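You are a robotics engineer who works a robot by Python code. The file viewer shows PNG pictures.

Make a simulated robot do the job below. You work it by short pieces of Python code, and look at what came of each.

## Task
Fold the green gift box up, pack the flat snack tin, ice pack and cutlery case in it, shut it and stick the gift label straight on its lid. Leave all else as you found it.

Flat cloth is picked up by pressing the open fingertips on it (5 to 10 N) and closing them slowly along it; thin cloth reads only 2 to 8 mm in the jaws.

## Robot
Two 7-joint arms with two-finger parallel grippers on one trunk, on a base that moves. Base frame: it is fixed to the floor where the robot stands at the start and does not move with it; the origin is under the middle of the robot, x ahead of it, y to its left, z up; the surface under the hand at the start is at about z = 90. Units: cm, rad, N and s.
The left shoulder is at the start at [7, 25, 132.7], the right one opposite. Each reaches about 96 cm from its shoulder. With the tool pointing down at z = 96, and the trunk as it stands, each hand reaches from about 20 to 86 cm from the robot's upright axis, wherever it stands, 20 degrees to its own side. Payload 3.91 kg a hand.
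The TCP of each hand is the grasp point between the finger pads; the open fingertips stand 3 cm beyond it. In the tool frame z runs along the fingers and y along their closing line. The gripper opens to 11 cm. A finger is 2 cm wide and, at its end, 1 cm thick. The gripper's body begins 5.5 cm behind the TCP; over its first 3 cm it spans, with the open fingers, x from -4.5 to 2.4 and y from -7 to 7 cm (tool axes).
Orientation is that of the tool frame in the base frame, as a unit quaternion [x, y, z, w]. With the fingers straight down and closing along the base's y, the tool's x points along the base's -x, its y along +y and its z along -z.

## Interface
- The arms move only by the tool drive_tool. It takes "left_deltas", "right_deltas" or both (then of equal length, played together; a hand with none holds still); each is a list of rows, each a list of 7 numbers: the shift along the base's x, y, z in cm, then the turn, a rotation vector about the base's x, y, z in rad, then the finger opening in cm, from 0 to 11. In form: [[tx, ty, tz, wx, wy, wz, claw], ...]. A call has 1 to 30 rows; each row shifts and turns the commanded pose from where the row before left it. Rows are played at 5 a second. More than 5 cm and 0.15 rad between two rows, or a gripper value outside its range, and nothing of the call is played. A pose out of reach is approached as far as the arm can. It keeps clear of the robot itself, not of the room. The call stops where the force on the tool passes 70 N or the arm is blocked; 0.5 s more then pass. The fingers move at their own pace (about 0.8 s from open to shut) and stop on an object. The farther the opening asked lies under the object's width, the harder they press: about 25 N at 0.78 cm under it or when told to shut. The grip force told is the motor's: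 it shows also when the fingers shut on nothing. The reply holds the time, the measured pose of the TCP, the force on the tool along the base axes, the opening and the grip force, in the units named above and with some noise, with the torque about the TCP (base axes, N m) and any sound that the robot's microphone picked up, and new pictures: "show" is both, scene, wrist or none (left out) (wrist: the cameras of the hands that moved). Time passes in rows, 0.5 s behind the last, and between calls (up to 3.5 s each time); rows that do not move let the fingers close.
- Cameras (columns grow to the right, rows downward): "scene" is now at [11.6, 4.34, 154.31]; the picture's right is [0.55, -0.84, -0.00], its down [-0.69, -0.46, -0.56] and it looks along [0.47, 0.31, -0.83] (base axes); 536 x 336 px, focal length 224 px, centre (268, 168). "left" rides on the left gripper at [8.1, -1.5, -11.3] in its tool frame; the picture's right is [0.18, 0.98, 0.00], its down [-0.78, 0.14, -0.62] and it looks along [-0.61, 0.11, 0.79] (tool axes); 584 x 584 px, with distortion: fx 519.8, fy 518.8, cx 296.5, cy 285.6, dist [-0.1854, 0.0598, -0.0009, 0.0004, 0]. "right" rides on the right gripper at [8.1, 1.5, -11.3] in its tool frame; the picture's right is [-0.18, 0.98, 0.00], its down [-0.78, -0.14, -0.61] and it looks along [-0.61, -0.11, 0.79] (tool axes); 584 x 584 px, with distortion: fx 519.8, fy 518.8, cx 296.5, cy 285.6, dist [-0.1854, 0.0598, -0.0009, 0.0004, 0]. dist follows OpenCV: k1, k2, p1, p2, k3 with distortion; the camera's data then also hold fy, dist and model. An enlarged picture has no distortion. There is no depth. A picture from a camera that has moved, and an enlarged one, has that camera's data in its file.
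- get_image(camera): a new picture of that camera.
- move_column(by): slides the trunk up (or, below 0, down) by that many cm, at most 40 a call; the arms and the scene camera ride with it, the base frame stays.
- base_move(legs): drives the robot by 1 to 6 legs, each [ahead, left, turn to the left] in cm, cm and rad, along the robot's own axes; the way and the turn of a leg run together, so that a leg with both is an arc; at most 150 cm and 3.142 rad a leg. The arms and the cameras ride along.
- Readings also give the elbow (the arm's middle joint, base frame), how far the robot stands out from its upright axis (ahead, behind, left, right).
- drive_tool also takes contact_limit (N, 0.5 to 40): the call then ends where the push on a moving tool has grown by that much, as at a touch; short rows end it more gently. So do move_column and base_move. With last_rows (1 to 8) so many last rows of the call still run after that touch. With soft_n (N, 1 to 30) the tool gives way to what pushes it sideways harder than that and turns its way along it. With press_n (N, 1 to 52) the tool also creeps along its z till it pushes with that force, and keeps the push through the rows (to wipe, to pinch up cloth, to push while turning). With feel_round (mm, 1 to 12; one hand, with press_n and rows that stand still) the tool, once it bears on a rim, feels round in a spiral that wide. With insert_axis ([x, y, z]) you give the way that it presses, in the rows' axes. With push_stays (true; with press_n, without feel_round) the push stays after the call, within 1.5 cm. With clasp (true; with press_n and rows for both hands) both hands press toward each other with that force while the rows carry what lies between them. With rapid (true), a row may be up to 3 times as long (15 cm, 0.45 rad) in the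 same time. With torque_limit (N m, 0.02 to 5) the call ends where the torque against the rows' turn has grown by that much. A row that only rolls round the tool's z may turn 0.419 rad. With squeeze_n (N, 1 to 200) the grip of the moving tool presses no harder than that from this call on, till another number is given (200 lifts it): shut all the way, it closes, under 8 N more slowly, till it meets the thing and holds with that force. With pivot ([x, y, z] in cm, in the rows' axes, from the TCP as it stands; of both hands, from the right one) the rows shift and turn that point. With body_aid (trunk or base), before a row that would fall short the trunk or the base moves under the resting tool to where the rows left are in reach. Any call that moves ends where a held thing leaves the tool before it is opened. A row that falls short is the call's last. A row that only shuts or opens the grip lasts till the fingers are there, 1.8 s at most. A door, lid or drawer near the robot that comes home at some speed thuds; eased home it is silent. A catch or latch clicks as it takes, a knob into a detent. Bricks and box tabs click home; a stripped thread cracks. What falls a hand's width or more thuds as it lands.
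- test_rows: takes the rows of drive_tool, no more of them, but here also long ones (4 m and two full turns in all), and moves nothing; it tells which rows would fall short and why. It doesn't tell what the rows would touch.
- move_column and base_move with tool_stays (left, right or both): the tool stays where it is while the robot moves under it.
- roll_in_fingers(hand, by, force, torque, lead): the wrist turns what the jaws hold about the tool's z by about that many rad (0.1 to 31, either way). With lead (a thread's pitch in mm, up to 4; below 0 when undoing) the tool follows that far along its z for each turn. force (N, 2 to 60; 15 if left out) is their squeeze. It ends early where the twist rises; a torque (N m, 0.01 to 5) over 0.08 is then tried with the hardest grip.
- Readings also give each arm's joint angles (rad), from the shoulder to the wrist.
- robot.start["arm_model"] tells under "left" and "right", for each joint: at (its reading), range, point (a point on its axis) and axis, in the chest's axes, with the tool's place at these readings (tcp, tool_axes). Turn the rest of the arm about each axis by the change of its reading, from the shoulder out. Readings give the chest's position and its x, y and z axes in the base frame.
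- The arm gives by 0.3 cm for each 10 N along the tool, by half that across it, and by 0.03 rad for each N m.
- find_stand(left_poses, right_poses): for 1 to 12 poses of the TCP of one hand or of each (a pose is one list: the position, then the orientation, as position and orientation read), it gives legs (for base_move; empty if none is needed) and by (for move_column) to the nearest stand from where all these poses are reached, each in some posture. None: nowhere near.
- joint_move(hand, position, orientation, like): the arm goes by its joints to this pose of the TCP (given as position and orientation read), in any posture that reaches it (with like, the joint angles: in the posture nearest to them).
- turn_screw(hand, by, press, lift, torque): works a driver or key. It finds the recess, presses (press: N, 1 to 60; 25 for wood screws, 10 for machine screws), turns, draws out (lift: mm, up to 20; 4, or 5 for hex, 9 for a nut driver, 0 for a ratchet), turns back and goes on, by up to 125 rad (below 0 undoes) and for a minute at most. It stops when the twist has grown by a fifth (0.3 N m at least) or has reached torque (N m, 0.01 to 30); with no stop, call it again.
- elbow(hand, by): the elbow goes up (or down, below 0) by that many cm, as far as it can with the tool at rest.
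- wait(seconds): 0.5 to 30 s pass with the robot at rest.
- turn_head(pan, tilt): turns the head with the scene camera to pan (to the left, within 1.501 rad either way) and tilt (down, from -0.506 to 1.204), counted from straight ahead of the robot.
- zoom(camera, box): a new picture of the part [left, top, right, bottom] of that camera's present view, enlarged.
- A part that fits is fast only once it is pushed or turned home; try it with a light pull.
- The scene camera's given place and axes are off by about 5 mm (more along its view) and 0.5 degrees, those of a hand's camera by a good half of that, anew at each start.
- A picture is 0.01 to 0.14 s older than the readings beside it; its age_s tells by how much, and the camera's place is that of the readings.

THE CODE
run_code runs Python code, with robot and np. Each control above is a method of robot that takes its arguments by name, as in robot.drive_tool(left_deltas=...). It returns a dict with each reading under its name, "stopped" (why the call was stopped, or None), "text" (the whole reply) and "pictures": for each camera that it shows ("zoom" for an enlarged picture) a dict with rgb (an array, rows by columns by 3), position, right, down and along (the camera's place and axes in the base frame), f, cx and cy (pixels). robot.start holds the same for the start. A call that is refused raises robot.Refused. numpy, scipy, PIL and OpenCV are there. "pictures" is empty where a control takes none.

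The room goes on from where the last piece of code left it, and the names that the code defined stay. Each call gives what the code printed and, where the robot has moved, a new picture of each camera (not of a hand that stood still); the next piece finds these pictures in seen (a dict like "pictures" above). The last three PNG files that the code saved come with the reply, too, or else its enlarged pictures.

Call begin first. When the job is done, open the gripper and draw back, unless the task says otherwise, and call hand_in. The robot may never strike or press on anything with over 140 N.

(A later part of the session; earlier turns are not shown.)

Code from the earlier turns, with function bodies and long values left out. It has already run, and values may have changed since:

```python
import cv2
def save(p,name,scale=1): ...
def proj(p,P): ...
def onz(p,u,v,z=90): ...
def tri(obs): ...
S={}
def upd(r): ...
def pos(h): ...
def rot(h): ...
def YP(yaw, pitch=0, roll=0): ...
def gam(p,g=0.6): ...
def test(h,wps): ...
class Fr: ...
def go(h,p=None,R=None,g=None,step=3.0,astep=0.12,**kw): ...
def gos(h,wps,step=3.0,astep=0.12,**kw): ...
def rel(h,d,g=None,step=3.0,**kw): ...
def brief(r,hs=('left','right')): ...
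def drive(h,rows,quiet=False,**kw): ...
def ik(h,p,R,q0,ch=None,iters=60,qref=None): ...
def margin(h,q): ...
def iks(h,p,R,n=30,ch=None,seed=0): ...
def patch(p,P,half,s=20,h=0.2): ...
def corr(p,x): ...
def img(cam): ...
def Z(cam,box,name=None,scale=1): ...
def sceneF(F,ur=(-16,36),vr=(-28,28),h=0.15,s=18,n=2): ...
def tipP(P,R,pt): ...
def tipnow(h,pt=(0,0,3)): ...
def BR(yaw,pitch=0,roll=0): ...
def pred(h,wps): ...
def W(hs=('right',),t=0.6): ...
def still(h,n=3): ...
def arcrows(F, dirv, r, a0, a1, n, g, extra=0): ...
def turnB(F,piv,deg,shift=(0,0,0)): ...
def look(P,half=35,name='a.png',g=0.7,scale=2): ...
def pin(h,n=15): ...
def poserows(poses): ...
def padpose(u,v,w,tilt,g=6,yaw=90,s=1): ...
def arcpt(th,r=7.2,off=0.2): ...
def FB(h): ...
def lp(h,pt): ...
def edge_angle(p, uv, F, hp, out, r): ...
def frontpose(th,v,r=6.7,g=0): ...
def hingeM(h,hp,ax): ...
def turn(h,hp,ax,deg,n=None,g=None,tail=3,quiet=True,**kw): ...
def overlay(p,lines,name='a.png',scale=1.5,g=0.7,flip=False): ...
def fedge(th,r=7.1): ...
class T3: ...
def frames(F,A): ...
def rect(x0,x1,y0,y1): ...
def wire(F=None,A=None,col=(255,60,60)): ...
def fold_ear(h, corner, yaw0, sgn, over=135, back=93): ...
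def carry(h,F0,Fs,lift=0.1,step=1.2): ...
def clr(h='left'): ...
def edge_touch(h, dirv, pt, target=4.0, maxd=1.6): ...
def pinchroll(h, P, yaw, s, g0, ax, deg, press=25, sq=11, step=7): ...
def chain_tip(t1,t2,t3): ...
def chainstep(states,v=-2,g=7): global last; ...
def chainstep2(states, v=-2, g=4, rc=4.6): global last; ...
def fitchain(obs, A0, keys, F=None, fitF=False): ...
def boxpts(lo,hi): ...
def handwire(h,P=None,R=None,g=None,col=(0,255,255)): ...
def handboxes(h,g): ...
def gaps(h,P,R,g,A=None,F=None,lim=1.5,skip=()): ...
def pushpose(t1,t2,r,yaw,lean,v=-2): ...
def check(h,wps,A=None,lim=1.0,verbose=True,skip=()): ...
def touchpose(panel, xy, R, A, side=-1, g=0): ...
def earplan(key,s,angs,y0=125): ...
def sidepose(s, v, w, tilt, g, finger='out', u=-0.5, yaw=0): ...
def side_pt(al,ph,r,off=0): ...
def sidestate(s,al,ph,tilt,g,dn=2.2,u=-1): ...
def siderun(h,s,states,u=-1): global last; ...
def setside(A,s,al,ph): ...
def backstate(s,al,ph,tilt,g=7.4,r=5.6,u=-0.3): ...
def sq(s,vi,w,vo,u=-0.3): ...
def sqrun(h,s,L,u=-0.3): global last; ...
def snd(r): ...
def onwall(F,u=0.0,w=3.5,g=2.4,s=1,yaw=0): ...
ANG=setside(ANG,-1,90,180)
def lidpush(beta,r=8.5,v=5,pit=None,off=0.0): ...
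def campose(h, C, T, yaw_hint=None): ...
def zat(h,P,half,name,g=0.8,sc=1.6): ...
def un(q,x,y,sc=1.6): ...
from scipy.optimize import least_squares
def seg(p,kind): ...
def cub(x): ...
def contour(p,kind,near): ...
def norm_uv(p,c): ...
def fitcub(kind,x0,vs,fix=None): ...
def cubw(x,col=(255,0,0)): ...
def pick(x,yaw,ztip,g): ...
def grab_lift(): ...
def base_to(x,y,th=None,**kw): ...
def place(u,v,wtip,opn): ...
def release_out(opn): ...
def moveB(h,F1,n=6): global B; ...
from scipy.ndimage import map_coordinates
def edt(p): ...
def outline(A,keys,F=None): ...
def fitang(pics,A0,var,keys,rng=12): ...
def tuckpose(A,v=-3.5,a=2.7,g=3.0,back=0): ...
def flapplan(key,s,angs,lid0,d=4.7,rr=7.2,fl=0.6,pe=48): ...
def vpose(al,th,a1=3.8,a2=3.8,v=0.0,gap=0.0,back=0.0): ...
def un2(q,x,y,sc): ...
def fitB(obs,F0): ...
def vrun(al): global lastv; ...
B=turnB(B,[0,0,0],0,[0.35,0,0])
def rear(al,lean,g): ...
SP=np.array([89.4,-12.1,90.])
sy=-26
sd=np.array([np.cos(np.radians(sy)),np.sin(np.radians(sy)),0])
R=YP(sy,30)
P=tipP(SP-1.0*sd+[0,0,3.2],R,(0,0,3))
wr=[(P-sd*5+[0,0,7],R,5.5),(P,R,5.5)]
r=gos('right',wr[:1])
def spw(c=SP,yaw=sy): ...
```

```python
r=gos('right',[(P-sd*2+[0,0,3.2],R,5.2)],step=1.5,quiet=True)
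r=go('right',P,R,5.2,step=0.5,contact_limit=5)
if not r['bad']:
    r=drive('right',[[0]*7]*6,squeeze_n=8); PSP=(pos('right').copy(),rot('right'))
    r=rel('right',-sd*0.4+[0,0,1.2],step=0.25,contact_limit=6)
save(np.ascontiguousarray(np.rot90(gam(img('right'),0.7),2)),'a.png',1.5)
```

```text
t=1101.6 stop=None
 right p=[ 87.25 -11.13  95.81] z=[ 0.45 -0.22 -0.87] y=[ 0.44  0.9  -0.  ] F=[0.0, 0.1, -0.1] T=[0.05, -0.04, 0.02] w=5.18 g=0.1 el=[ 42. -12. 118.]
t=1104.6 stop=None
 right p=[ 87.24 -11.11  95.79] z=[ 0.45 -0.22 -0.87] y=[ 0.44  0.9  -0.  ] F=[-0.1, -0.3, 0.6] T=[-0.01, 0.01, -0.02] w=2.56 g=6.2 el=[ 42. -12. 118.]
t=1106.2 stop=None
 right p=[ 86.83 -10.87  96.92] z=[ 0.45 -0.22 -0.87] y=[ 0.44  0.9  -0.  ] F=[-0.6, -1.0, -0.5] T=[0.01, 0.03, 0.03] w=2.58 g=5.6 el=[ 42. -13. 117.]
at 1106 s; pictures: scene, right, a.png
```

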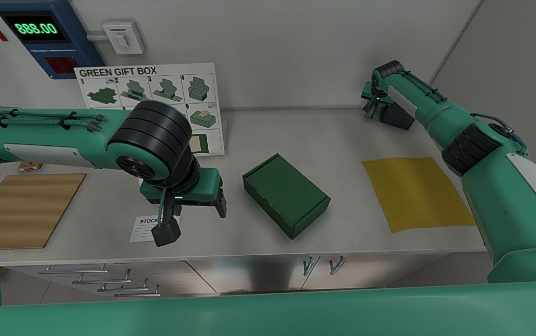

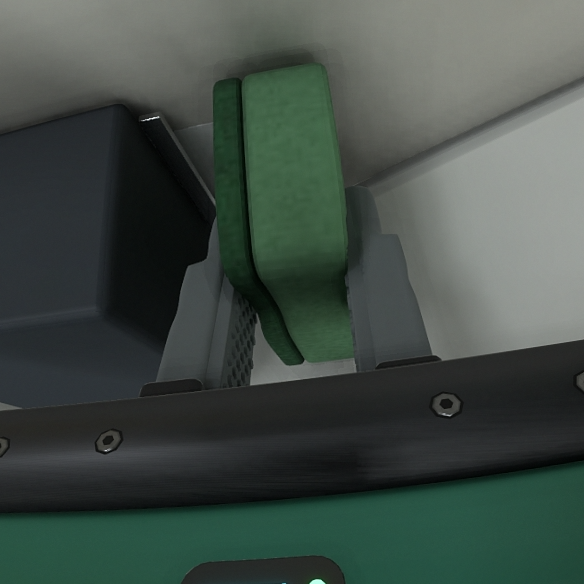

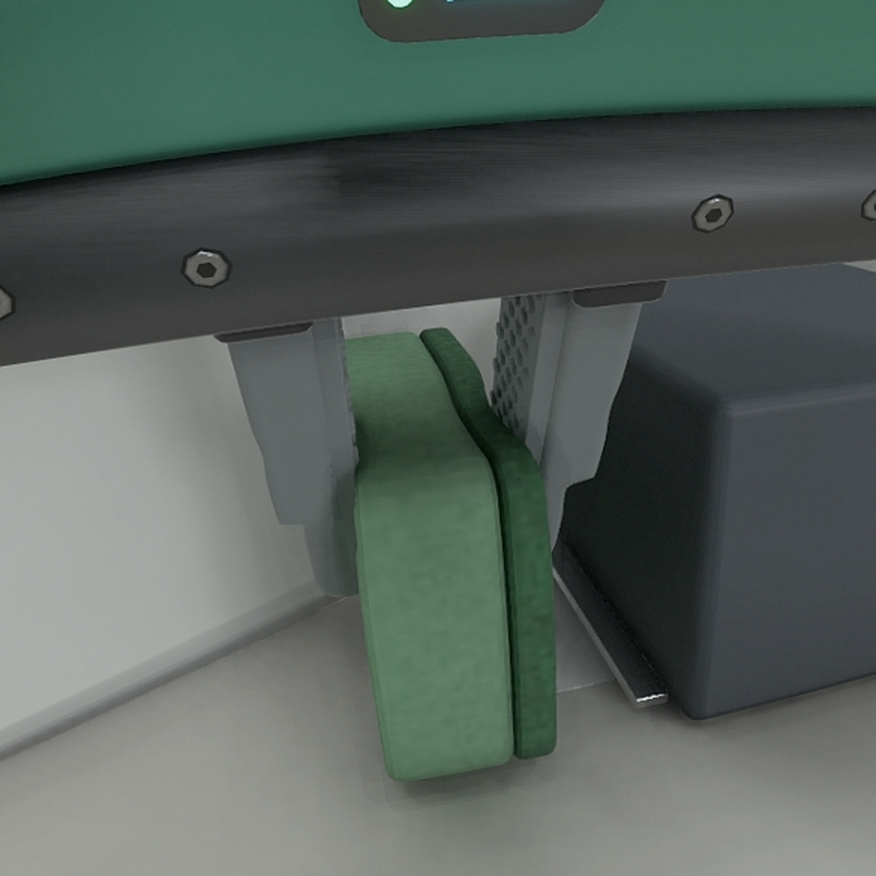

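```python
r=rel('right',-sd*2+[0,0,3],step=1,quiet=True)
PT=np.array([72,14,PSP[0][2]])
wr=[(np.array([78,-2,101.]),PSP[1],0),(PT+[0,0,4],PSP[1],0),(PT+[0,0,0.8],PSP[1],0)]
c=check('right',wr); r=gos('right',wr,step=2,quiet=True)
r=rel('right',[0,0,-1.1],step=0.12,contact_limit=2); PT=(pos('right').copy(),rot('right'))
drive('right',[[0]*6+[4.0]]*2+[[0]*6+[5.5]]*2,squeeze_n=200,quiet=True)
r=rel('right',-sd*3+[0,0,7],step=1.5,quiet=True)
v1=campose('right',[72,-4,112],[89,-14,90]); print(v1[0]); c=check('right',[v1])
r=gos('right',[v1])
q1=zat('right',[89,-14,91],110,'a.png',0.8)
```

```text
check right ikerr 0.0 elbow y -18 bottle 46 {}
t=1115.4 stop=stopped in row 11 (right hand): the force on the tool changed by as much as was asked; the commanded pose now lies on the row's line, as far along as the tool got
 right p=[71.91 14.22 95.69] z=[ 0.45 -0.22 -0.87] y=[ 0.44  0.9  -0.  ] F=[-0.8, -0.3, 1.4] T=[0.03, -0.02, -0.01] w=2.58 g=6.2 el=[ 41. -11. 114.]
[ 81.18 -11.14 104.23]
check right ikerr 0.0 elbow y -18 bottle 46 {}
t=1122.2 stop=None
 right p=[ 81.04 -11.17 104.28] z=[ 0.31 -0.17 -0.93] y=[0.5  0.86 0.01] F=[1.5, 0.4, -0.6] T=[-0.02, -0.01, -0.03] w=10.00 g=0.1 el=[ 39. -19. 120.]
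at 1122 s; pictures: scene, right, a.png
```

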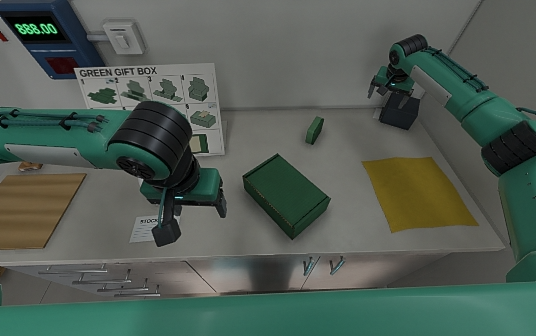

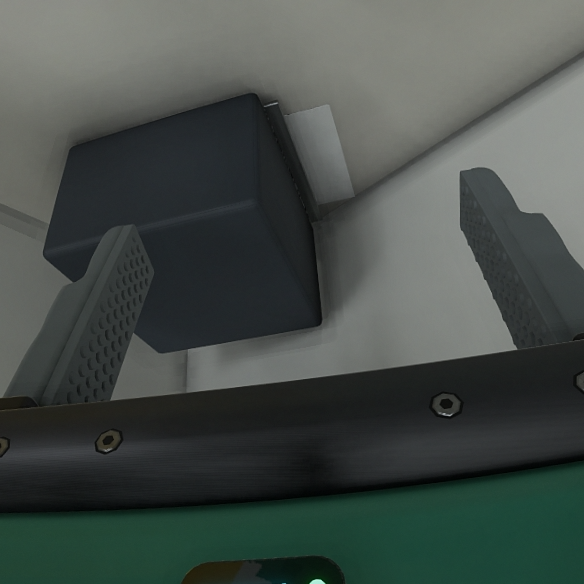

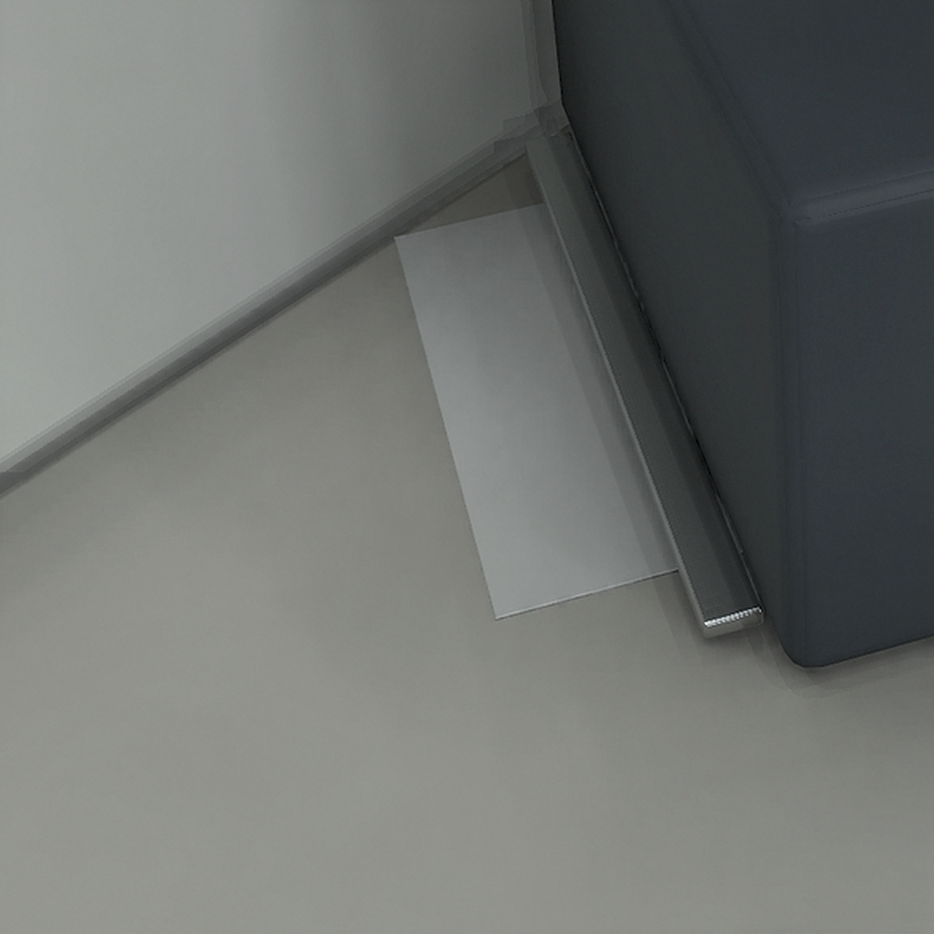

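```python
sp=robot.start['pictures']; print(sp.keys())
for k,p in sp.items(): print(k,p['position'],proj(p,np.array([88,-19,94.])))
p=sp['scene']; save(gam(p,0.8),'a.png',2.5)
save(np.hstack([gam(sp['left'],0.8),gam(sp['right'],0.8)]),'b.png',1.2)
import os; print(sorted(os.listdir('.'))[:60])
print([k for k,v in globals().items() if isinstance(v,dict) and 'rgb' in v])
```

```text
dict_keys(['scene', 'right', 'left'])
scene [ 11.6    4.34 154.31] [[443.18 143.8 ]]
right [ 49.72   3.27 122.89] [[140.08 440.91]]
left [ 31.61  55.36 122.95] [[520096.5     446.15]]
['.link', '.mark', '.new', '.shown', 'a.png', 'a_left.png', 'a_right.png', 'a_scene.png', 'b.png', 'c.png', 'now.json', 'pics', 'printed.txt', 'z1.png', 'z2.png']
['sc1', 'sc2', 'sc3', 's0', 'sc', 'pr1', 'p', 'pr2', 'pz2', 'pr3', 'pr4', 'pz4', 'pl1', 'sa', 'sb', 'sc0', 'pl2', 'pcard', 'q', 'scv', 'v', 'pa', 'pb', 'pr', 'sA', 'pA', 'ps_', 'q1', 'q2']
at 1122 s; pictures: a.png, b.png
```

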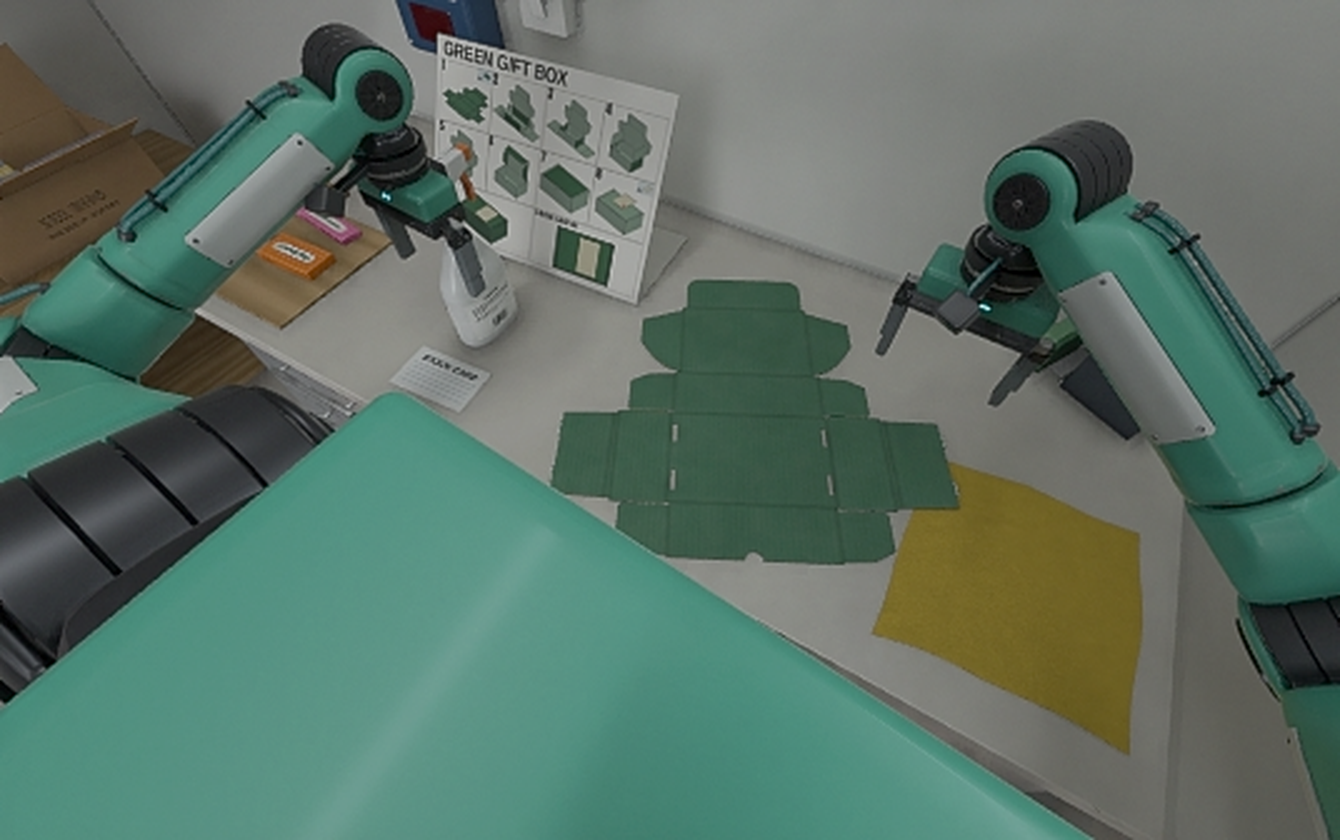

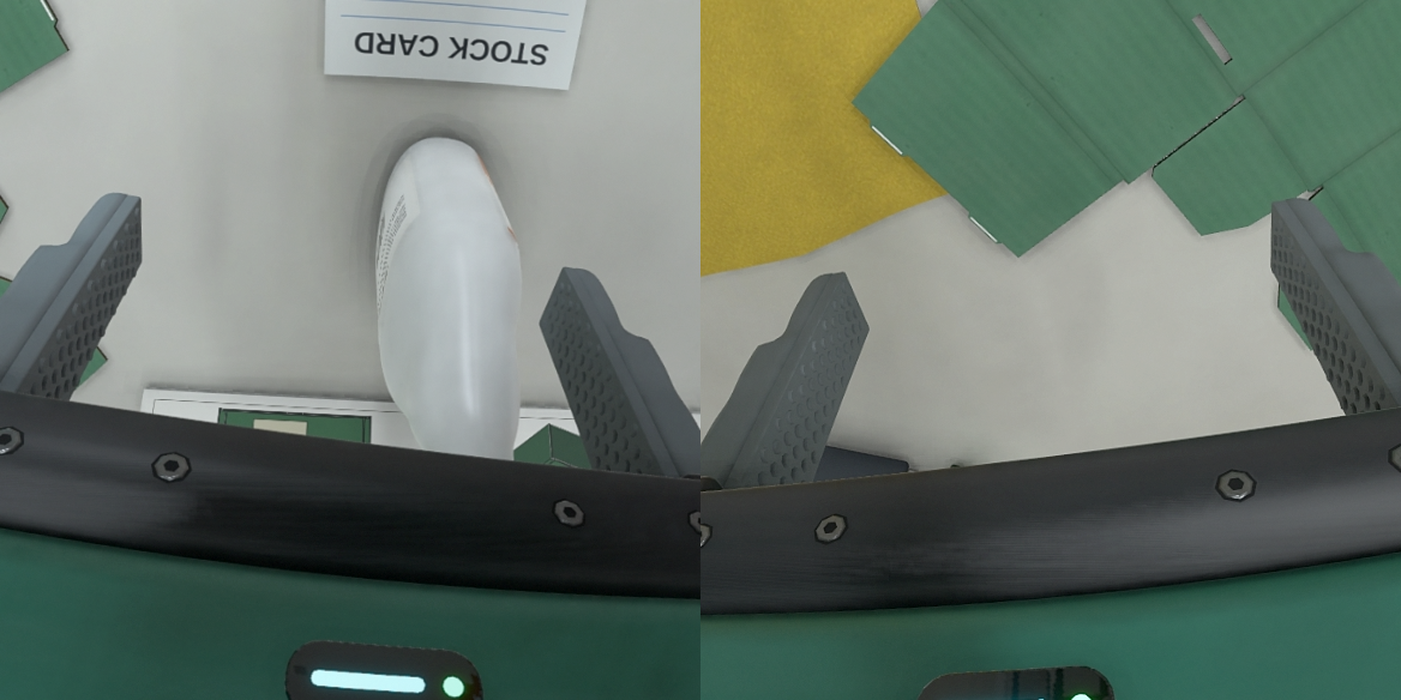

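```python
R=YP(-25,45); Pv=tipP(np.array([79,-7.5,91.6]),R,(0,0,3))
c=check('right',[(Pv,R,10)]); test('right',[(Pv,R,10)])
r=gos('right',[(Pv+[0,0,4],R,10),(Pv,R,10)],step=2)
q2=zat('right',[88,-14.5,90.5],55,'a.png',0.7); print(q2['position'])
R=YP(-70,45); Pv=tipP(np.array([86,-6.5,91.6]),R,(0,0,3))
print({n:(Pv+R.apply(boxpts(lo,hi))).max(0)[0].round(1) for n,(lo,hi) in handboxes('right',9).items()})
test('right',[(Pv,R,9)]); print(Pv+R.apply([[11,1.5,-14.5],[0,0,-19]]))
```

```text
check right ikerr 0.0 elbow y -21 bottle 66 {'tip1/table': 0.9, 'tip-1/table': 0.9}
every row is in reach
t=1124.5 stop=None
 right p=[77.27 -6.62 93.59] z=[ 0.64 -0.3  -0.71] y=[ 0.43  0.9  -0.  ] F=[0.1, -0.2, -0.2] T=[0.02, 0.0, 0.03] w=10.00 g=0.0 el=[ 35. -22. 114.]
[65.62  0.64 95.9 ]
{'tip1': np.float64(91.4), 'fin1': np.float64(91.3), 'tip-1': np.float64(82.0), 'fin-1': np.float64(81.4), 'rail': np.float64(90.4), 'house': np.float64(89.9), 'xbox': np.float64(86.6), 'cam': np.float64(84.3), 'stalk': np.float64(83.9), 'wrist': np.float64(87.6)}
every row is in reach
[[ 80.52  12.95  96.2 ]
 [ 80.68   8.12 107.16]]
at 1125 s; pictures: scene, right, a.png
```

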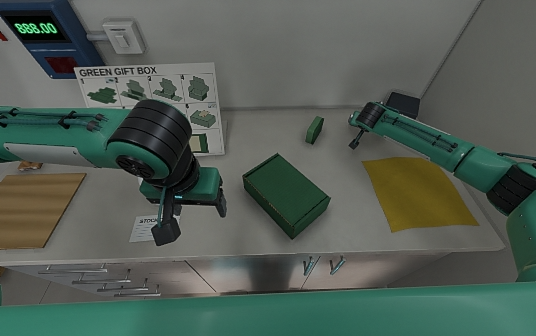

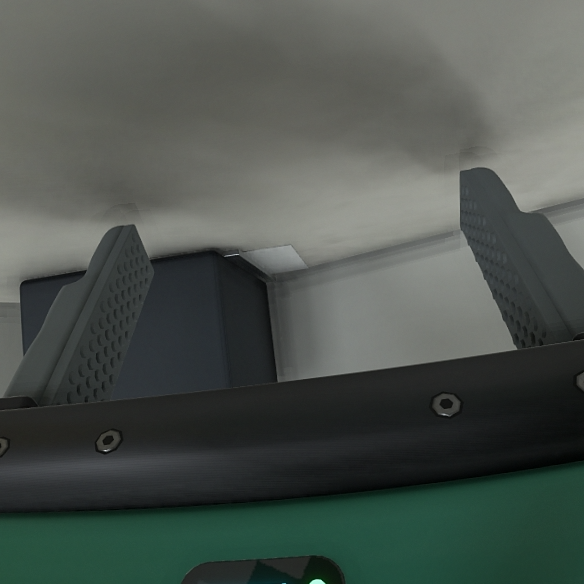

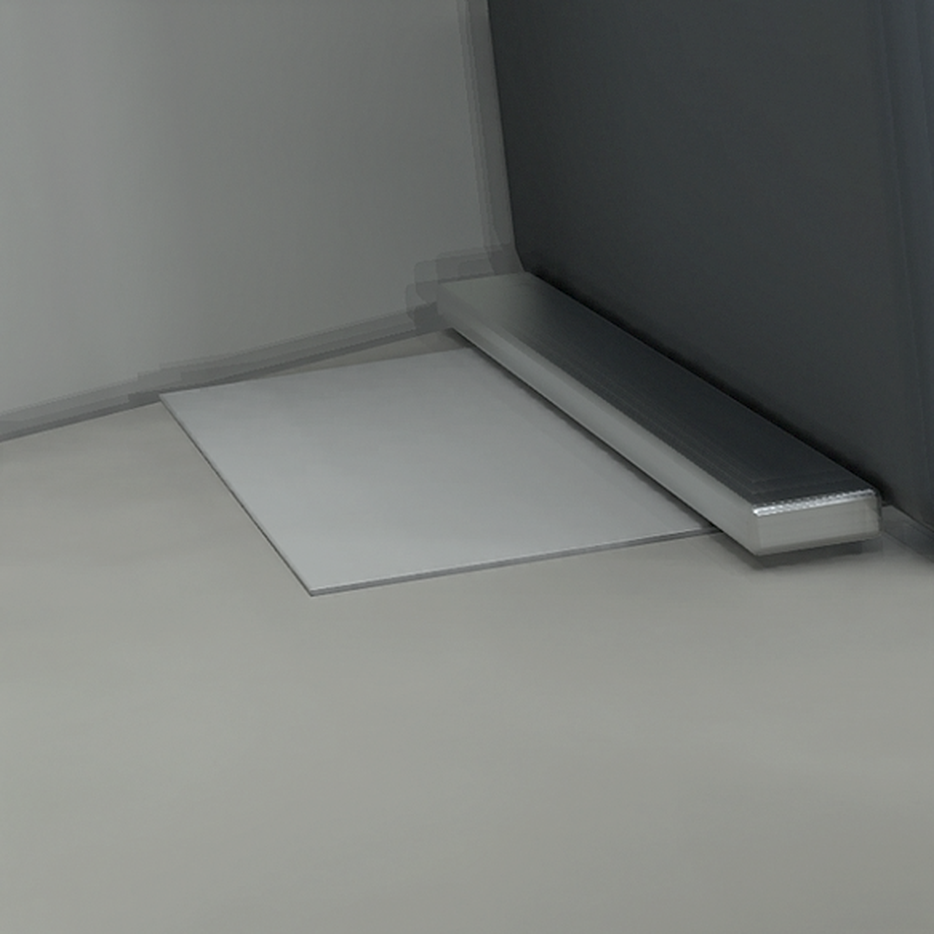

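```python
r=gos('right',[(Pv*0+np.array([75,-7,101.]),YP(-25,35),11)],quiet=True)
vs=[]
for C,T in (([66,-9,112],[87,-21,92]),([72,-17,116],[88,-21,92])):
    v1=campose('right',C,T); v1=(v1[0],v1[1],11); c=check('right',[v1]); print(v1[0])
    if c[1]>-30 and c[0]<0.3:
        r=gos('right',[v1],quiet=True); drive('right',still('right',2),quiet=True); vs.append(img('right')); print(S['right_elbow'])
def seg(p,kind):
    rgb=p['rgb'].astype(int); m=((rgb.sum(2)<215)&(rgb[...,2]>=rgb[...,0]+3)).astype(np.uint8); m[330:]=0
    return cv2.morphologyEx(m,cv2.MORPH_OPEN,np.ones((3,3),np.uint8))
save(np.hstack([np.rot90(gam(v,0.7),2) for v in vs]),'a.png',1.4)
```

```text
check right ikerr 0.0 elbow y -25 bottle 68 {}
[ 76.16 -16.53 106.02]
[33.5, -25.71, 120.51]
check right ikerr 0.0 elbow y -24 bottle 79 {}
[ 81.76 -20.99 106.81]
[40.02, -18.71, 123.47]
at 1130 s; pictures: scene, right, a.png
```

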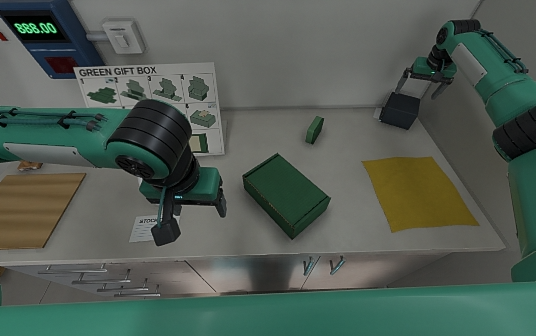

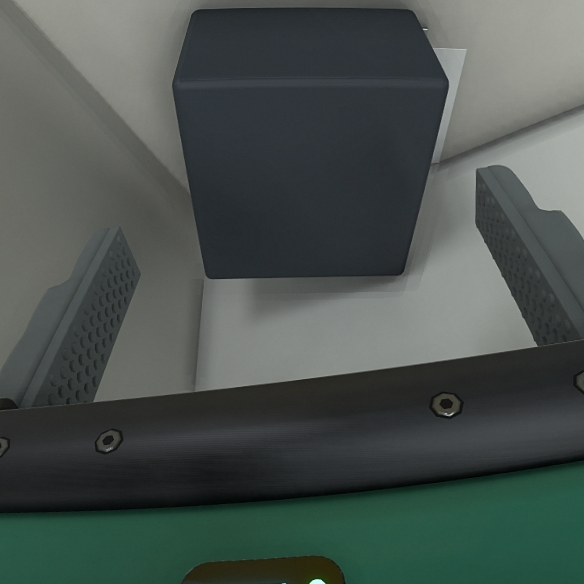

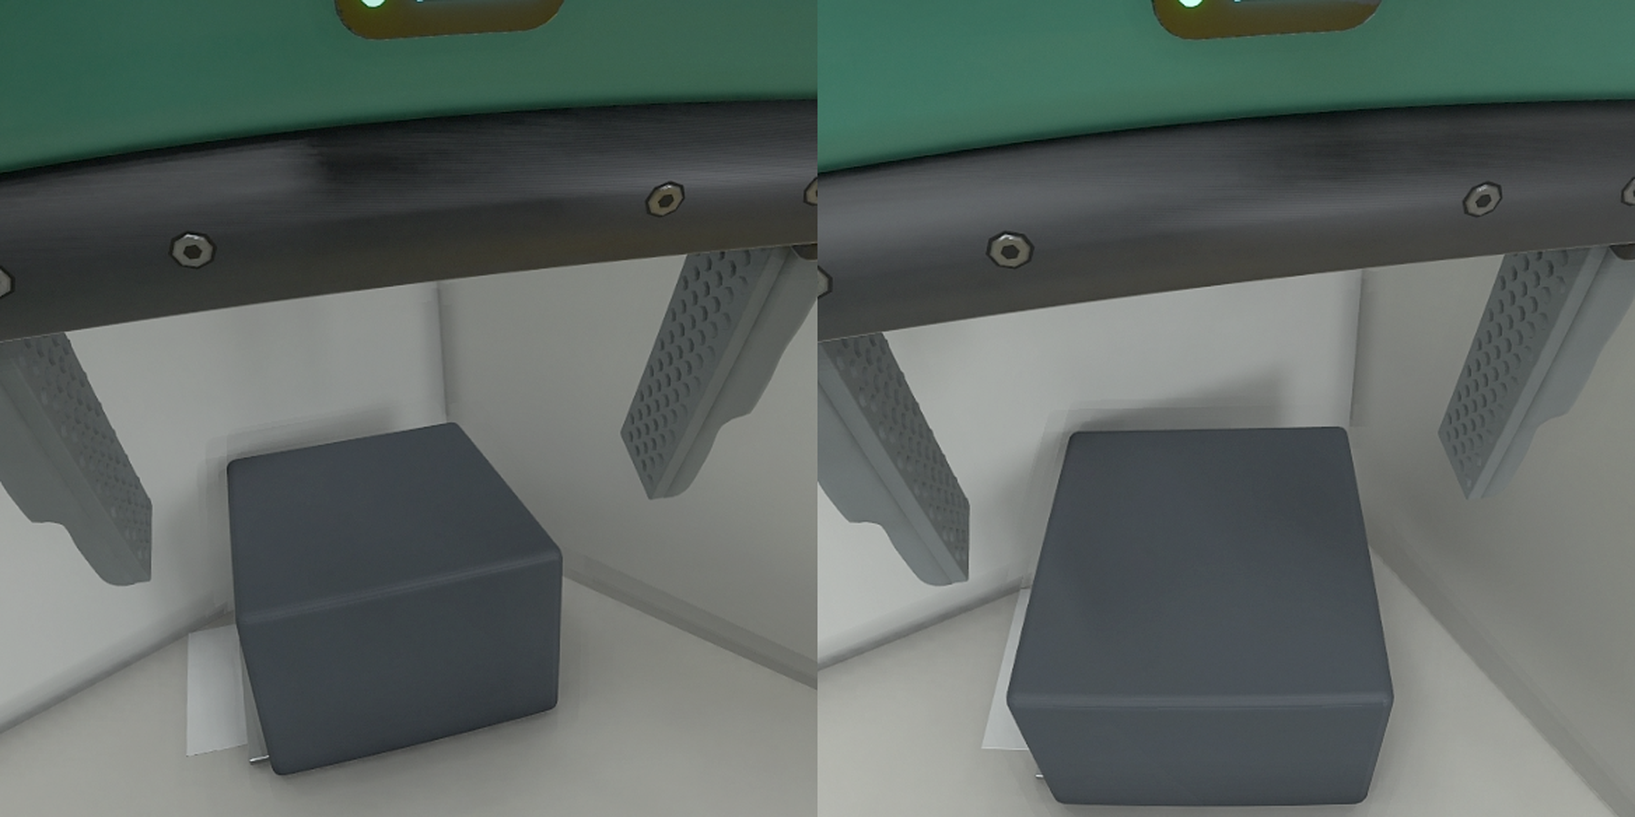

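```python
c1=[(236,617),(227,463),(458,421),(563,553),(557,708),(277,777)]   # top near-left, top far-left, top far-right, top near-right, bottom near-right, bottom near-left
c2=[(1006-818,700),(1071-818,432),(1346-818,425),(1394-818,700),(1366-818,803),(1056-818,803)]
XX=[]
for a,b in zip(c1,c2):
    X,res=tri([un2(vs[0],*a,1.4),un2(vs[1],*b,1.4)]); XX.append(X); print(X,res)
def res(x):
    c=cub([*x[:5],90.0,x[5]]); idx=[7,4,5,6,2,3]; out=[]
    for v,cs in ((vs[0],c1),(vs[1],c2)):
        for i,a in zip(idx,cs): out+=list(proj(v,c[i])[0]-un2(v,*a,1.4)[1:])
    return out
s=least_squares(res,[87,-21.5,np.radians(-25),11.5,9.5,97.7]); DB=s.x; print(DB,np.degrees(DB[2]),np.abs(s.fun).max())
print('side wall',onz(*un2(vs[0],570,570,1.4),90),onz(*un2(vs[0],815,678,1.4),90),onz(*un2(vs[1],1635-818,815,1.4),90))
print('label',onz(*un2(vs[0],187,756,1.4),90.03),onz(*un2(vs[0],189,633,1.4),90.03),onz(*un2(vs[1],983-818,748,1.4),90.03))
```

```text
[ 84.03 -15.04  97.65] [0.04 0.04]
[ 94.94 -19.95  97.31] [0.01 0.01]
[ 90.31 -29.92  97.36] [0.03 0.03]
[ 79.58 -24.97  97.32] [0.02 0.02]
[ 79.5  -24.85  90.14] [0.05 0.05]
[ 83.94 -14.96  90.37] [0.01 0.01]
[ 87.16 -22.43  -0.43  11.7   10.92  97.45] -24.885710851467977 2.919769477638681
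side wall [ 85.17 -32.24  90.  ] [ 73.05 -33.21  90.  ] [ 74.54 -33.12  90.  ]
label [ 87.35 -12.85  90.03] [ 94.23 -16.03  90.03] [ 87.26 -12.87  90.03]
at 1130 s; pictures: none, as the robot has not moved
```

```python
DF=Fr(DB[0],DB[1],np.degrees(DB[2]))
C=DF.w([-20,0,20]); v1=campose('right',C,DF.w([-3,0,5])); v1=(v1[0],v1[1],11); c=check('right',[v1]); print(v1[0])
r=gos('right',[v1],quiet=True); drive('right',still('right',3),quiet=True); p=img('right'); print(DF.l(p['position']),S['right_elbow'])
def edge_pts(h,F,P0,P1,nrm,half=45,n=9):
    # subpixel edge points near the 3D segment P0-P1 (frame F), from a zoom
    p=img(h); uv=proj(p,F.w((np.array(P0)+np.array(P1))/2))[0]; q=Z(h,[uv[0]-half,uv[1]-half,uv[0]+half,uv[1]+half]); g=cv2.GaussianBlur(q['rgb'].astype(np.float32).mean(2),(0,0),1.0); out=[]
    for t in np.linspace(0.2,0.8,n):
        P=np.array(P0)*(1-t)+np.array(P1)*t; ds=np.linspace(-0.6,0.6,121); U=proj(q,np.array([F.w(P+np.array(nrm)*d) for d in ds]))
        if U.min()<2 or U.max()>581: continue
        v=map_coordinates(g,[U[:,1],U[:,0]],order=1); k=np.argmax(np.abs(np.gradient(v))); out.append((P+np.array(nrm)*ds[k]))
    return np.array(out),q
for nm,P0,P1,nr in [('L vert',[-5.55,5.45,1.5],[-5.55,5.45,6.5],[0,1,0]),('R vert',[-5.55,-5.45,1.5],[-5.55,-5.45,6.5],[0,-1,0]),('L top',[-5,5.45,7.15],[5,5.45,7.15],[0,1,0]),('R top',[-5,-5.45,7.15],[5,-5.45,7.15],[0,-1,0])]:
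    e,q=edge_pts('right',DF,P0,P1,nr,70); print(nm,np.round(e[:,1],2))
save(np.ascontiguousarray(np.rot90(gam(p,0.7),2)),'a.png',1.5)
```

```text
check right ikerr 0.0 elbow y -24 bottle 82 {}
[ 79.59 -20.57 103.63]
[-19.87   0.24  19.69] [35.07, -24.15, 120.0]
Traceback (most recent call last):
  File "code201", line 13, in <module>
    e,q=edge_pts('right',DF,P0,P1,nr,70); print(nm,np.round(e[:,1],2))
        ~~~~~~~~^^^^^^^^^^^^^^^^^^^^^^^^
  File "code201", line 6, in edge_pts
    p=img(h); uv=proj(p,F.w((np.array(P0)+np.array(P1))/2))[0]; q=Z(h,[uv[0]-half,uv[1]-half,uv[0]+half,uv[1]+half]); g=cv2.GaussianBlur(q['rgb'].astype(np.float32).mean(2),(0,0),1.0); out=[]
                                                                  ~^^^^^^^^^^^^^^^^^^^^^^^^^^^^^^^^^^^^^^^^^^^^^^^^^
  File "code30", line 28, in Z
    p=corr(robot.zoom(camera=cam,box=[float(b) for b in box])['pictures']['zoom'],CAL[cam])
           ~~~~~~~~~~^^^^^^^^^^^^^^^^^^^^^^^^^^^^^^^^^^^^^^^^
Refused: -13.528438089060614 is not a number from 0 to 584
at 1132 s; pictures: scene, right
```

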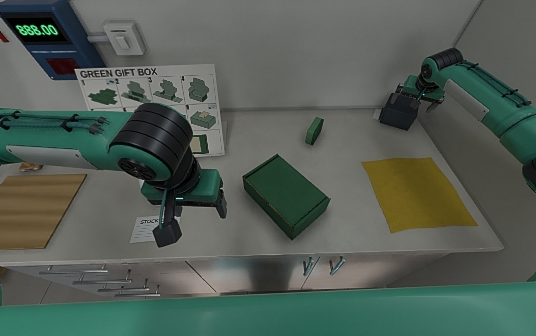

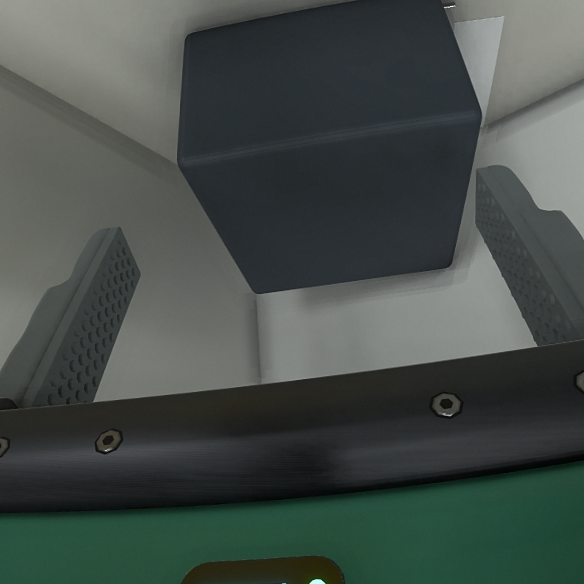

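```python
def edge_pts(h,F,P0,P1,nrm,half=45,n=9):
    p=img(h); uv=proj(p,F.w((np.array(P0)+np.array(P1))/2))[0]; uv=np.clip(uv,half+1,583-half); q=Z(h,[uv[0]-half,uv[1]-half,uv[0]+half,uv[1]+half]); g=cv2.GaussianBlur(q['rgb'].astype(np.float32).mean(2),(0,0),1.0); out=[]
    for t in np.linspace(0.2,0.8,n):
        P=np.array(P0)*(1-t)+np.array(P1)*t; ds=np.linspace(-0.6,0.6,121); U=proj(q,np.array([F.w(P+np.array(nrm)*d) for d in ds]))
        if U.min()<2 or U.max()>581: continue
        v=map_coordinates(g,[U[:,1],U[:,0]],order=1); k=np.argmax(np.abs(np.gradient(v))); out.append((P+np.array(nrm)*ds[k]))
    return np.array(out),q
for nm,P0,P1,nr in [('L vert',[-5.55,5.45,1.5],[-5.55,5.45,6.5],[0,1,0]),('R vert',[-5.55,-5.45,1.5],[-5.55,-5.45,6.5],[0,-1,0]),('L top',[-5,5.45,7.15],[5,5.45,7.15],[0,1,0]),('R top',[-5,-5.45,7.15],[5,-5.45,7.15],[0,-1,0])]:
    e,q=edge_pts('right',DF,P0,P1,nr,70); print(nm,np.round(e[:,1],2))
for nm,P0,P1,nr in [('near bottom',[-5.6,-4,0.1],[-5.6,4,0.1],[1,0,0]),('far top',[5.65,-4,7.4],[5.65,4,7.4],[1,0,0])]:
    e,q=edge_pts('right',DF,P0,P1,nr,110); print(nm,np.round(e[:,0],2))
print(S['right_grip_width'],DF.l(tipnow('right',(0,5.5,3))),DF.l(tipnow('right',(0,-5.5,3))))
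q=Z('right',[420,80,540,200]); save(np.ascontiguousarray(np.rot90(gam(q,0.6),2)),'a.png',1.3)
```

```text
L vert [5.65 5.64 5.64 5.64 5.63 5.63 5.63 5.63 5.62]
R vert [-5.62 -5.62 -5.62 -5.62 -5.62 -5.63 -5.63 -5.63 -5.63]
L top [5.6  5.6  5.61 5.61 5.61 5.62 5.62 5.62 5.63]
R top [-5.59 -5.58 -5.58 -5.57 -5.56 -5.56 -5.55 -5.55 -5.54]
near bottom [-5.97 -5.97 -5.97 -5.98 -5.97 -5.98]
far top [5.98 5.97 6.   5.99 5.99 5.99 5.99 5.99 5.99]
11.0 [-6.27  4.15 10.79] [-6.31 -6.85 10.8 ]
at 1132 s; pictures: a.png
```

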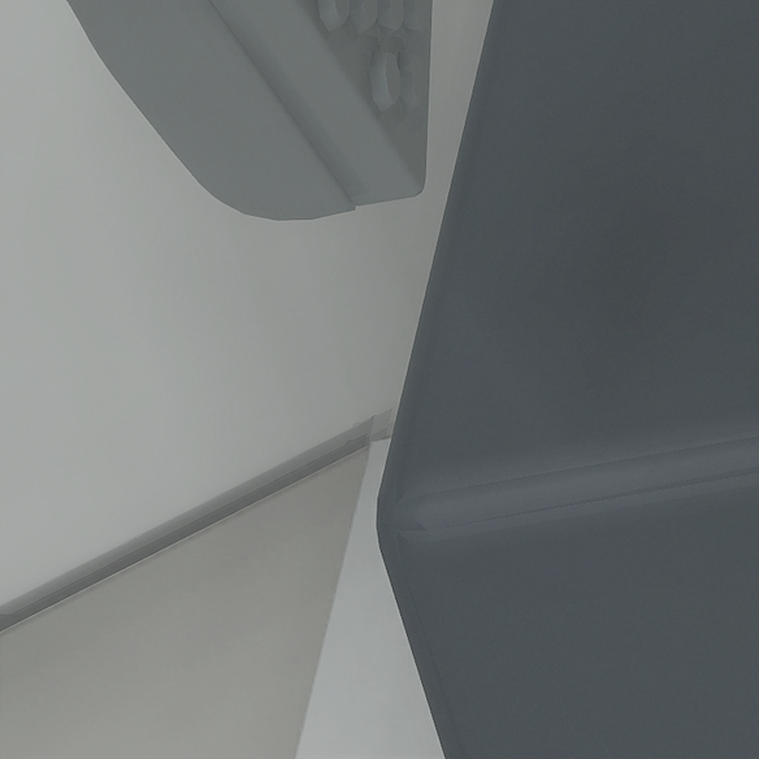

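```python
DF0=Fr(DF.o[0],DF.o[1],DF.deg+0.15)
Rs=PT[1]
wr=[(np.array([72,-8,108.]),YP(-26,30),5.5),(PT[0]-sd*2+[0,0,7],Rs,5.5)]
c=check('right',wr); r=gos('right',wr,quiet=True)
ctr=PT[0]+(np.array([*SP[:2],0])-np.array([*PSP[0][:2],0])); 
overlay(img('right'),spw(ctr),'a.png',1.2,flip=True)
r=go('right',PT[0]+[0,0,0.1],Rs,5.5,step=0.6,contact_limit=4,quiet=True)
if not r['bad']:
    r=drive('right',[[0]*7]*6,squeeze_n=8)
    P2=np.array([53,4.5,PT[0][2]]); wr=[(PT[0]+[0,0,4],Rs,0),(np.array([62,4.5,101.]),Rs,0),(P2+[0,0,4],Rs,0),(P2+[0,0,0.8],Rs,0)]
    c=check('right',wr)
    if c[1]>-30.5:
        r=gos('right',wr,step=2,quiet=True)
        r=rel('right',[0,0,-1.2],step=0.12,contact_limit=2); PT=(pos('right').copy(),rot('right'))
        drive('right',[[0]*6+[4.0]]*2+[[0]*6+[5.5]]*2,squeeze_n=200,quiet=True)
        r=rel('right',[0,0,8],step=1.5,quiet=True)
```

```text
check right ikerr 0.0 elbow y -25 bottle 45 {}
t=1143.3 stop=None
 right p=[72.24 14.36 95.85] z=[ 0.44 -0.22 -0.87] y=[ 0.44  0.9  -0.  ] F=[0.0, -0.8, 0.9] T=[-0.01, -0.01, -0.02] w=2.57 g=6.4 el=[ 41. -11. 114.]
check right ikerr 0.0 elbow y -25 bottle 46 {}
t=1150.4 stop=stopped in row 9 (right hand): the force on the tool changed by as much as was asked; the commanded pose now lies on the row's line, as far along as the tool got
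 right p=[52.8   4.4  95.59] z=[ 0.45 -0.22 -0.86] y=[0.43 0.9  0.  ] F=[-0.2, -0.7, 0.6] T=[-0.02, 0.01, -0.03] w=2.57 g=6.3 el=[ 31. -26. 114.]
at 1154 s; pictures: scene, right, a.png
```

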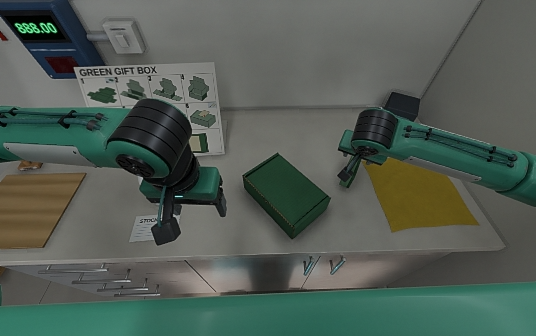

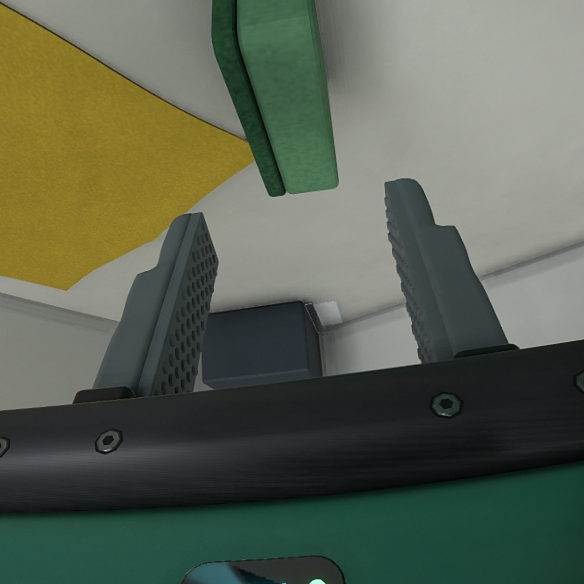

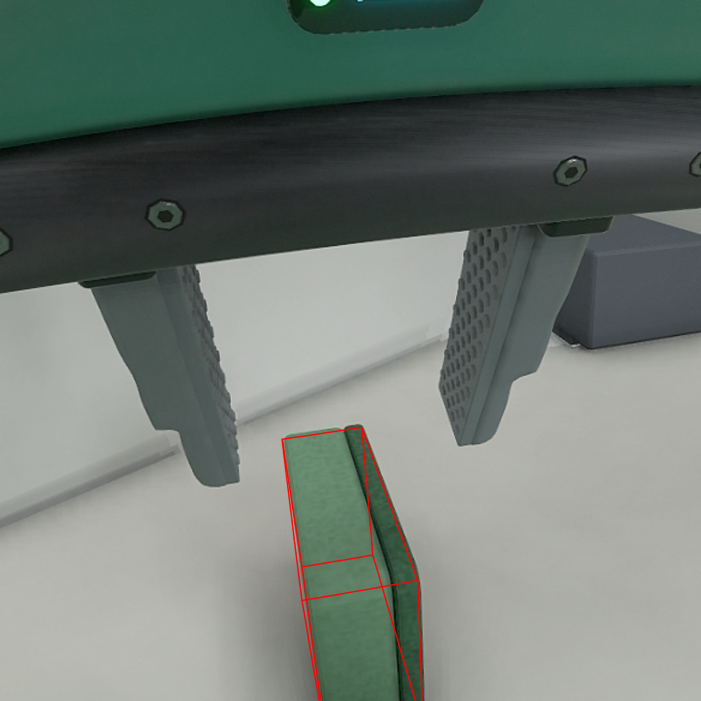

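```python
def toppad(F,x,y,z,roll=35,g=10):
    R=YP(F.deg-90,0,roll); return (tipP(F.w([x,y,z]),R,(0,g/2,3)),R,g)
p0=toppad(DF,0.5,1.5,8.3)
wr=[(np.array([66,-8,108.]),YP(-60,10,20),10),toppad(DF,-2,1.5,14),p0]
c=check('right',wr); pred('right',wr); test('right',wr)
print(DF.l(p0[0]+p0[1].apply([0,-5,3])),DF.l(p0[0]+p0[1].apply([0,-6,3])))
if c[0]<0.3 and c[1]>-30:
    r=gos('right',wr)
    if not r['bad']:
        r=rel('right',[0,0,-1.4],step=0.15,contact_limit=4); print(DF.l(tipnow('right',(0,5,3))))
```

```text
check right ikerr 0.0 elbow y -29 bottle 56 {}
 pred right err 0.00 q [ 1.09  1.04 -0.99  1.71  1.14 -1.44  1.67] elbow [ 29. -29. 119.] wrist [ 59.  -9. 126.] bottle 72.9
 pred right err 0.00 q [ 1.11  0.8  -0.95  1.15  0.74 -1.24  2.36] elbow [ 35. -23. 116.] wrist [ 71. -13. 119.] bottle 79.5
 pred right err 0.00 q [ 1.08  0.72 -0.96  0.95  0.72 -1.1   2.31] elbow [ 36. -20. 114.] wrist [ 73. -14. 113.] bottle 80.2
every row is in reach
[-7.69  1.5   2.56] [-8.51  1.5   1.99]
t=1158.8 stop=None
 right p=[ 82.78 -18.7   97.91] z=[ 0.52 -0.24 -0.82] y=[ 0.75 -0.35  0.57] F=[0.5, 0.8, -0.4] T=[-0.01, 0.0, 0.01] w=10.01 g=0.1 el=[ 36. -21. 115.]
t=1161.0 stop=stopped in row 8 (right hand): the force on the tool changed by as much as was asked; the commanded pose now lies on the row's line, as far along as the tool got
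 right p=[ 83.03 -18.75  97.21] z=[ 0.52 -0.24 -0.82] y=[ 0.74 -0.35  0.57] F=[-0.4, 0.6, 1.1] T=[-0.02, -0.04, 0.04] w=10.03 g=0.7 el=[ 36. -20. 114.]
[0.52 1.6  7.61]
at 1161 s; pictures: scene, right
```

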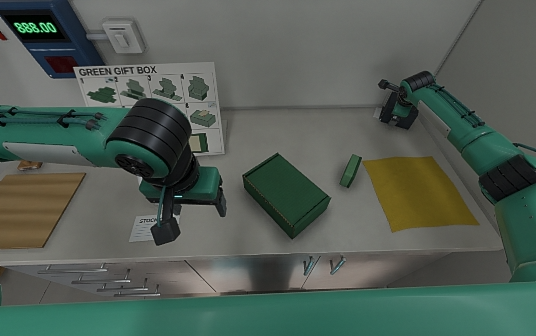

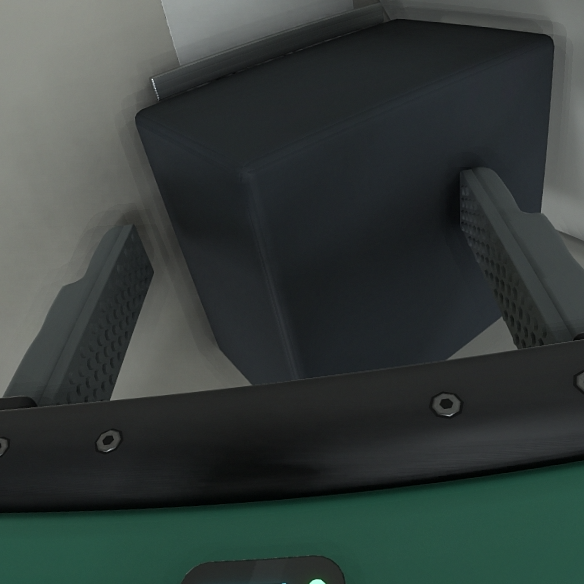

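```python
def FD(h,F): return np.round(F.R.inv().apply(S[h+'_wrist_force']),1)
r=drive('right',still('right',6),press_n=15,insert_axis=[0,0,-1],quiet=True); print(DF.l(tipnow('right',(0,5,3))),FD('right',DF))
for i in range(3):
    r=drive('right',[list(DF.d([-0.2,0,0]))+[0,0,0,10]]*4,press_n=15,insert_axis=[0,0,-1],quiet=True); print(DF.l(tipnow('right',(0,5,3))),FD('right',DF),S['right_grip_width'])
    if r['bad']: break
def dw(F): 
    c=np.array([[a*5.81,b*5.58,z] for z in(0.04,7.55) for a,b in((1,1),(1,-1),(-1,-1),(-1,1))]); c=np.array([F.w(x) for x in c]); col=(255,0,0)
    lab=np.array([F.w(x) for x in ([-3.81,5.6,0.03],[-3.81,8.85,0.03],[3.81,8.85,0.03],[3.81,5.6,0.03])])
    return [(c[[0,1,2,3,0]],col),(c[[4,5,6,7,4]],col),(lab,(255,255,0))]+[(c[[i,i+4]],col) for i in range(4)]
overlay(look(DF.w([0,2,3]),28,None),dw(DF),'z2.png',2); overlay(img('right'),dw(DF),'a.png',1.3,flip=True);
```

```text
[0.46 1.57 7.44] [-1.6  0.3 14.2]
[0.02 1.52 7.4 ] [ 7.4  0.8 15.4] 10.33
[-0.82  1.44  7.37] [ 7.4 -0.3 14.8] 10.3
[-1.57  1.43  7.58] [ 8.6  0.3 14.4] 10.34
at 1166 s; pictures: scene, right, z2.png, a.png
```

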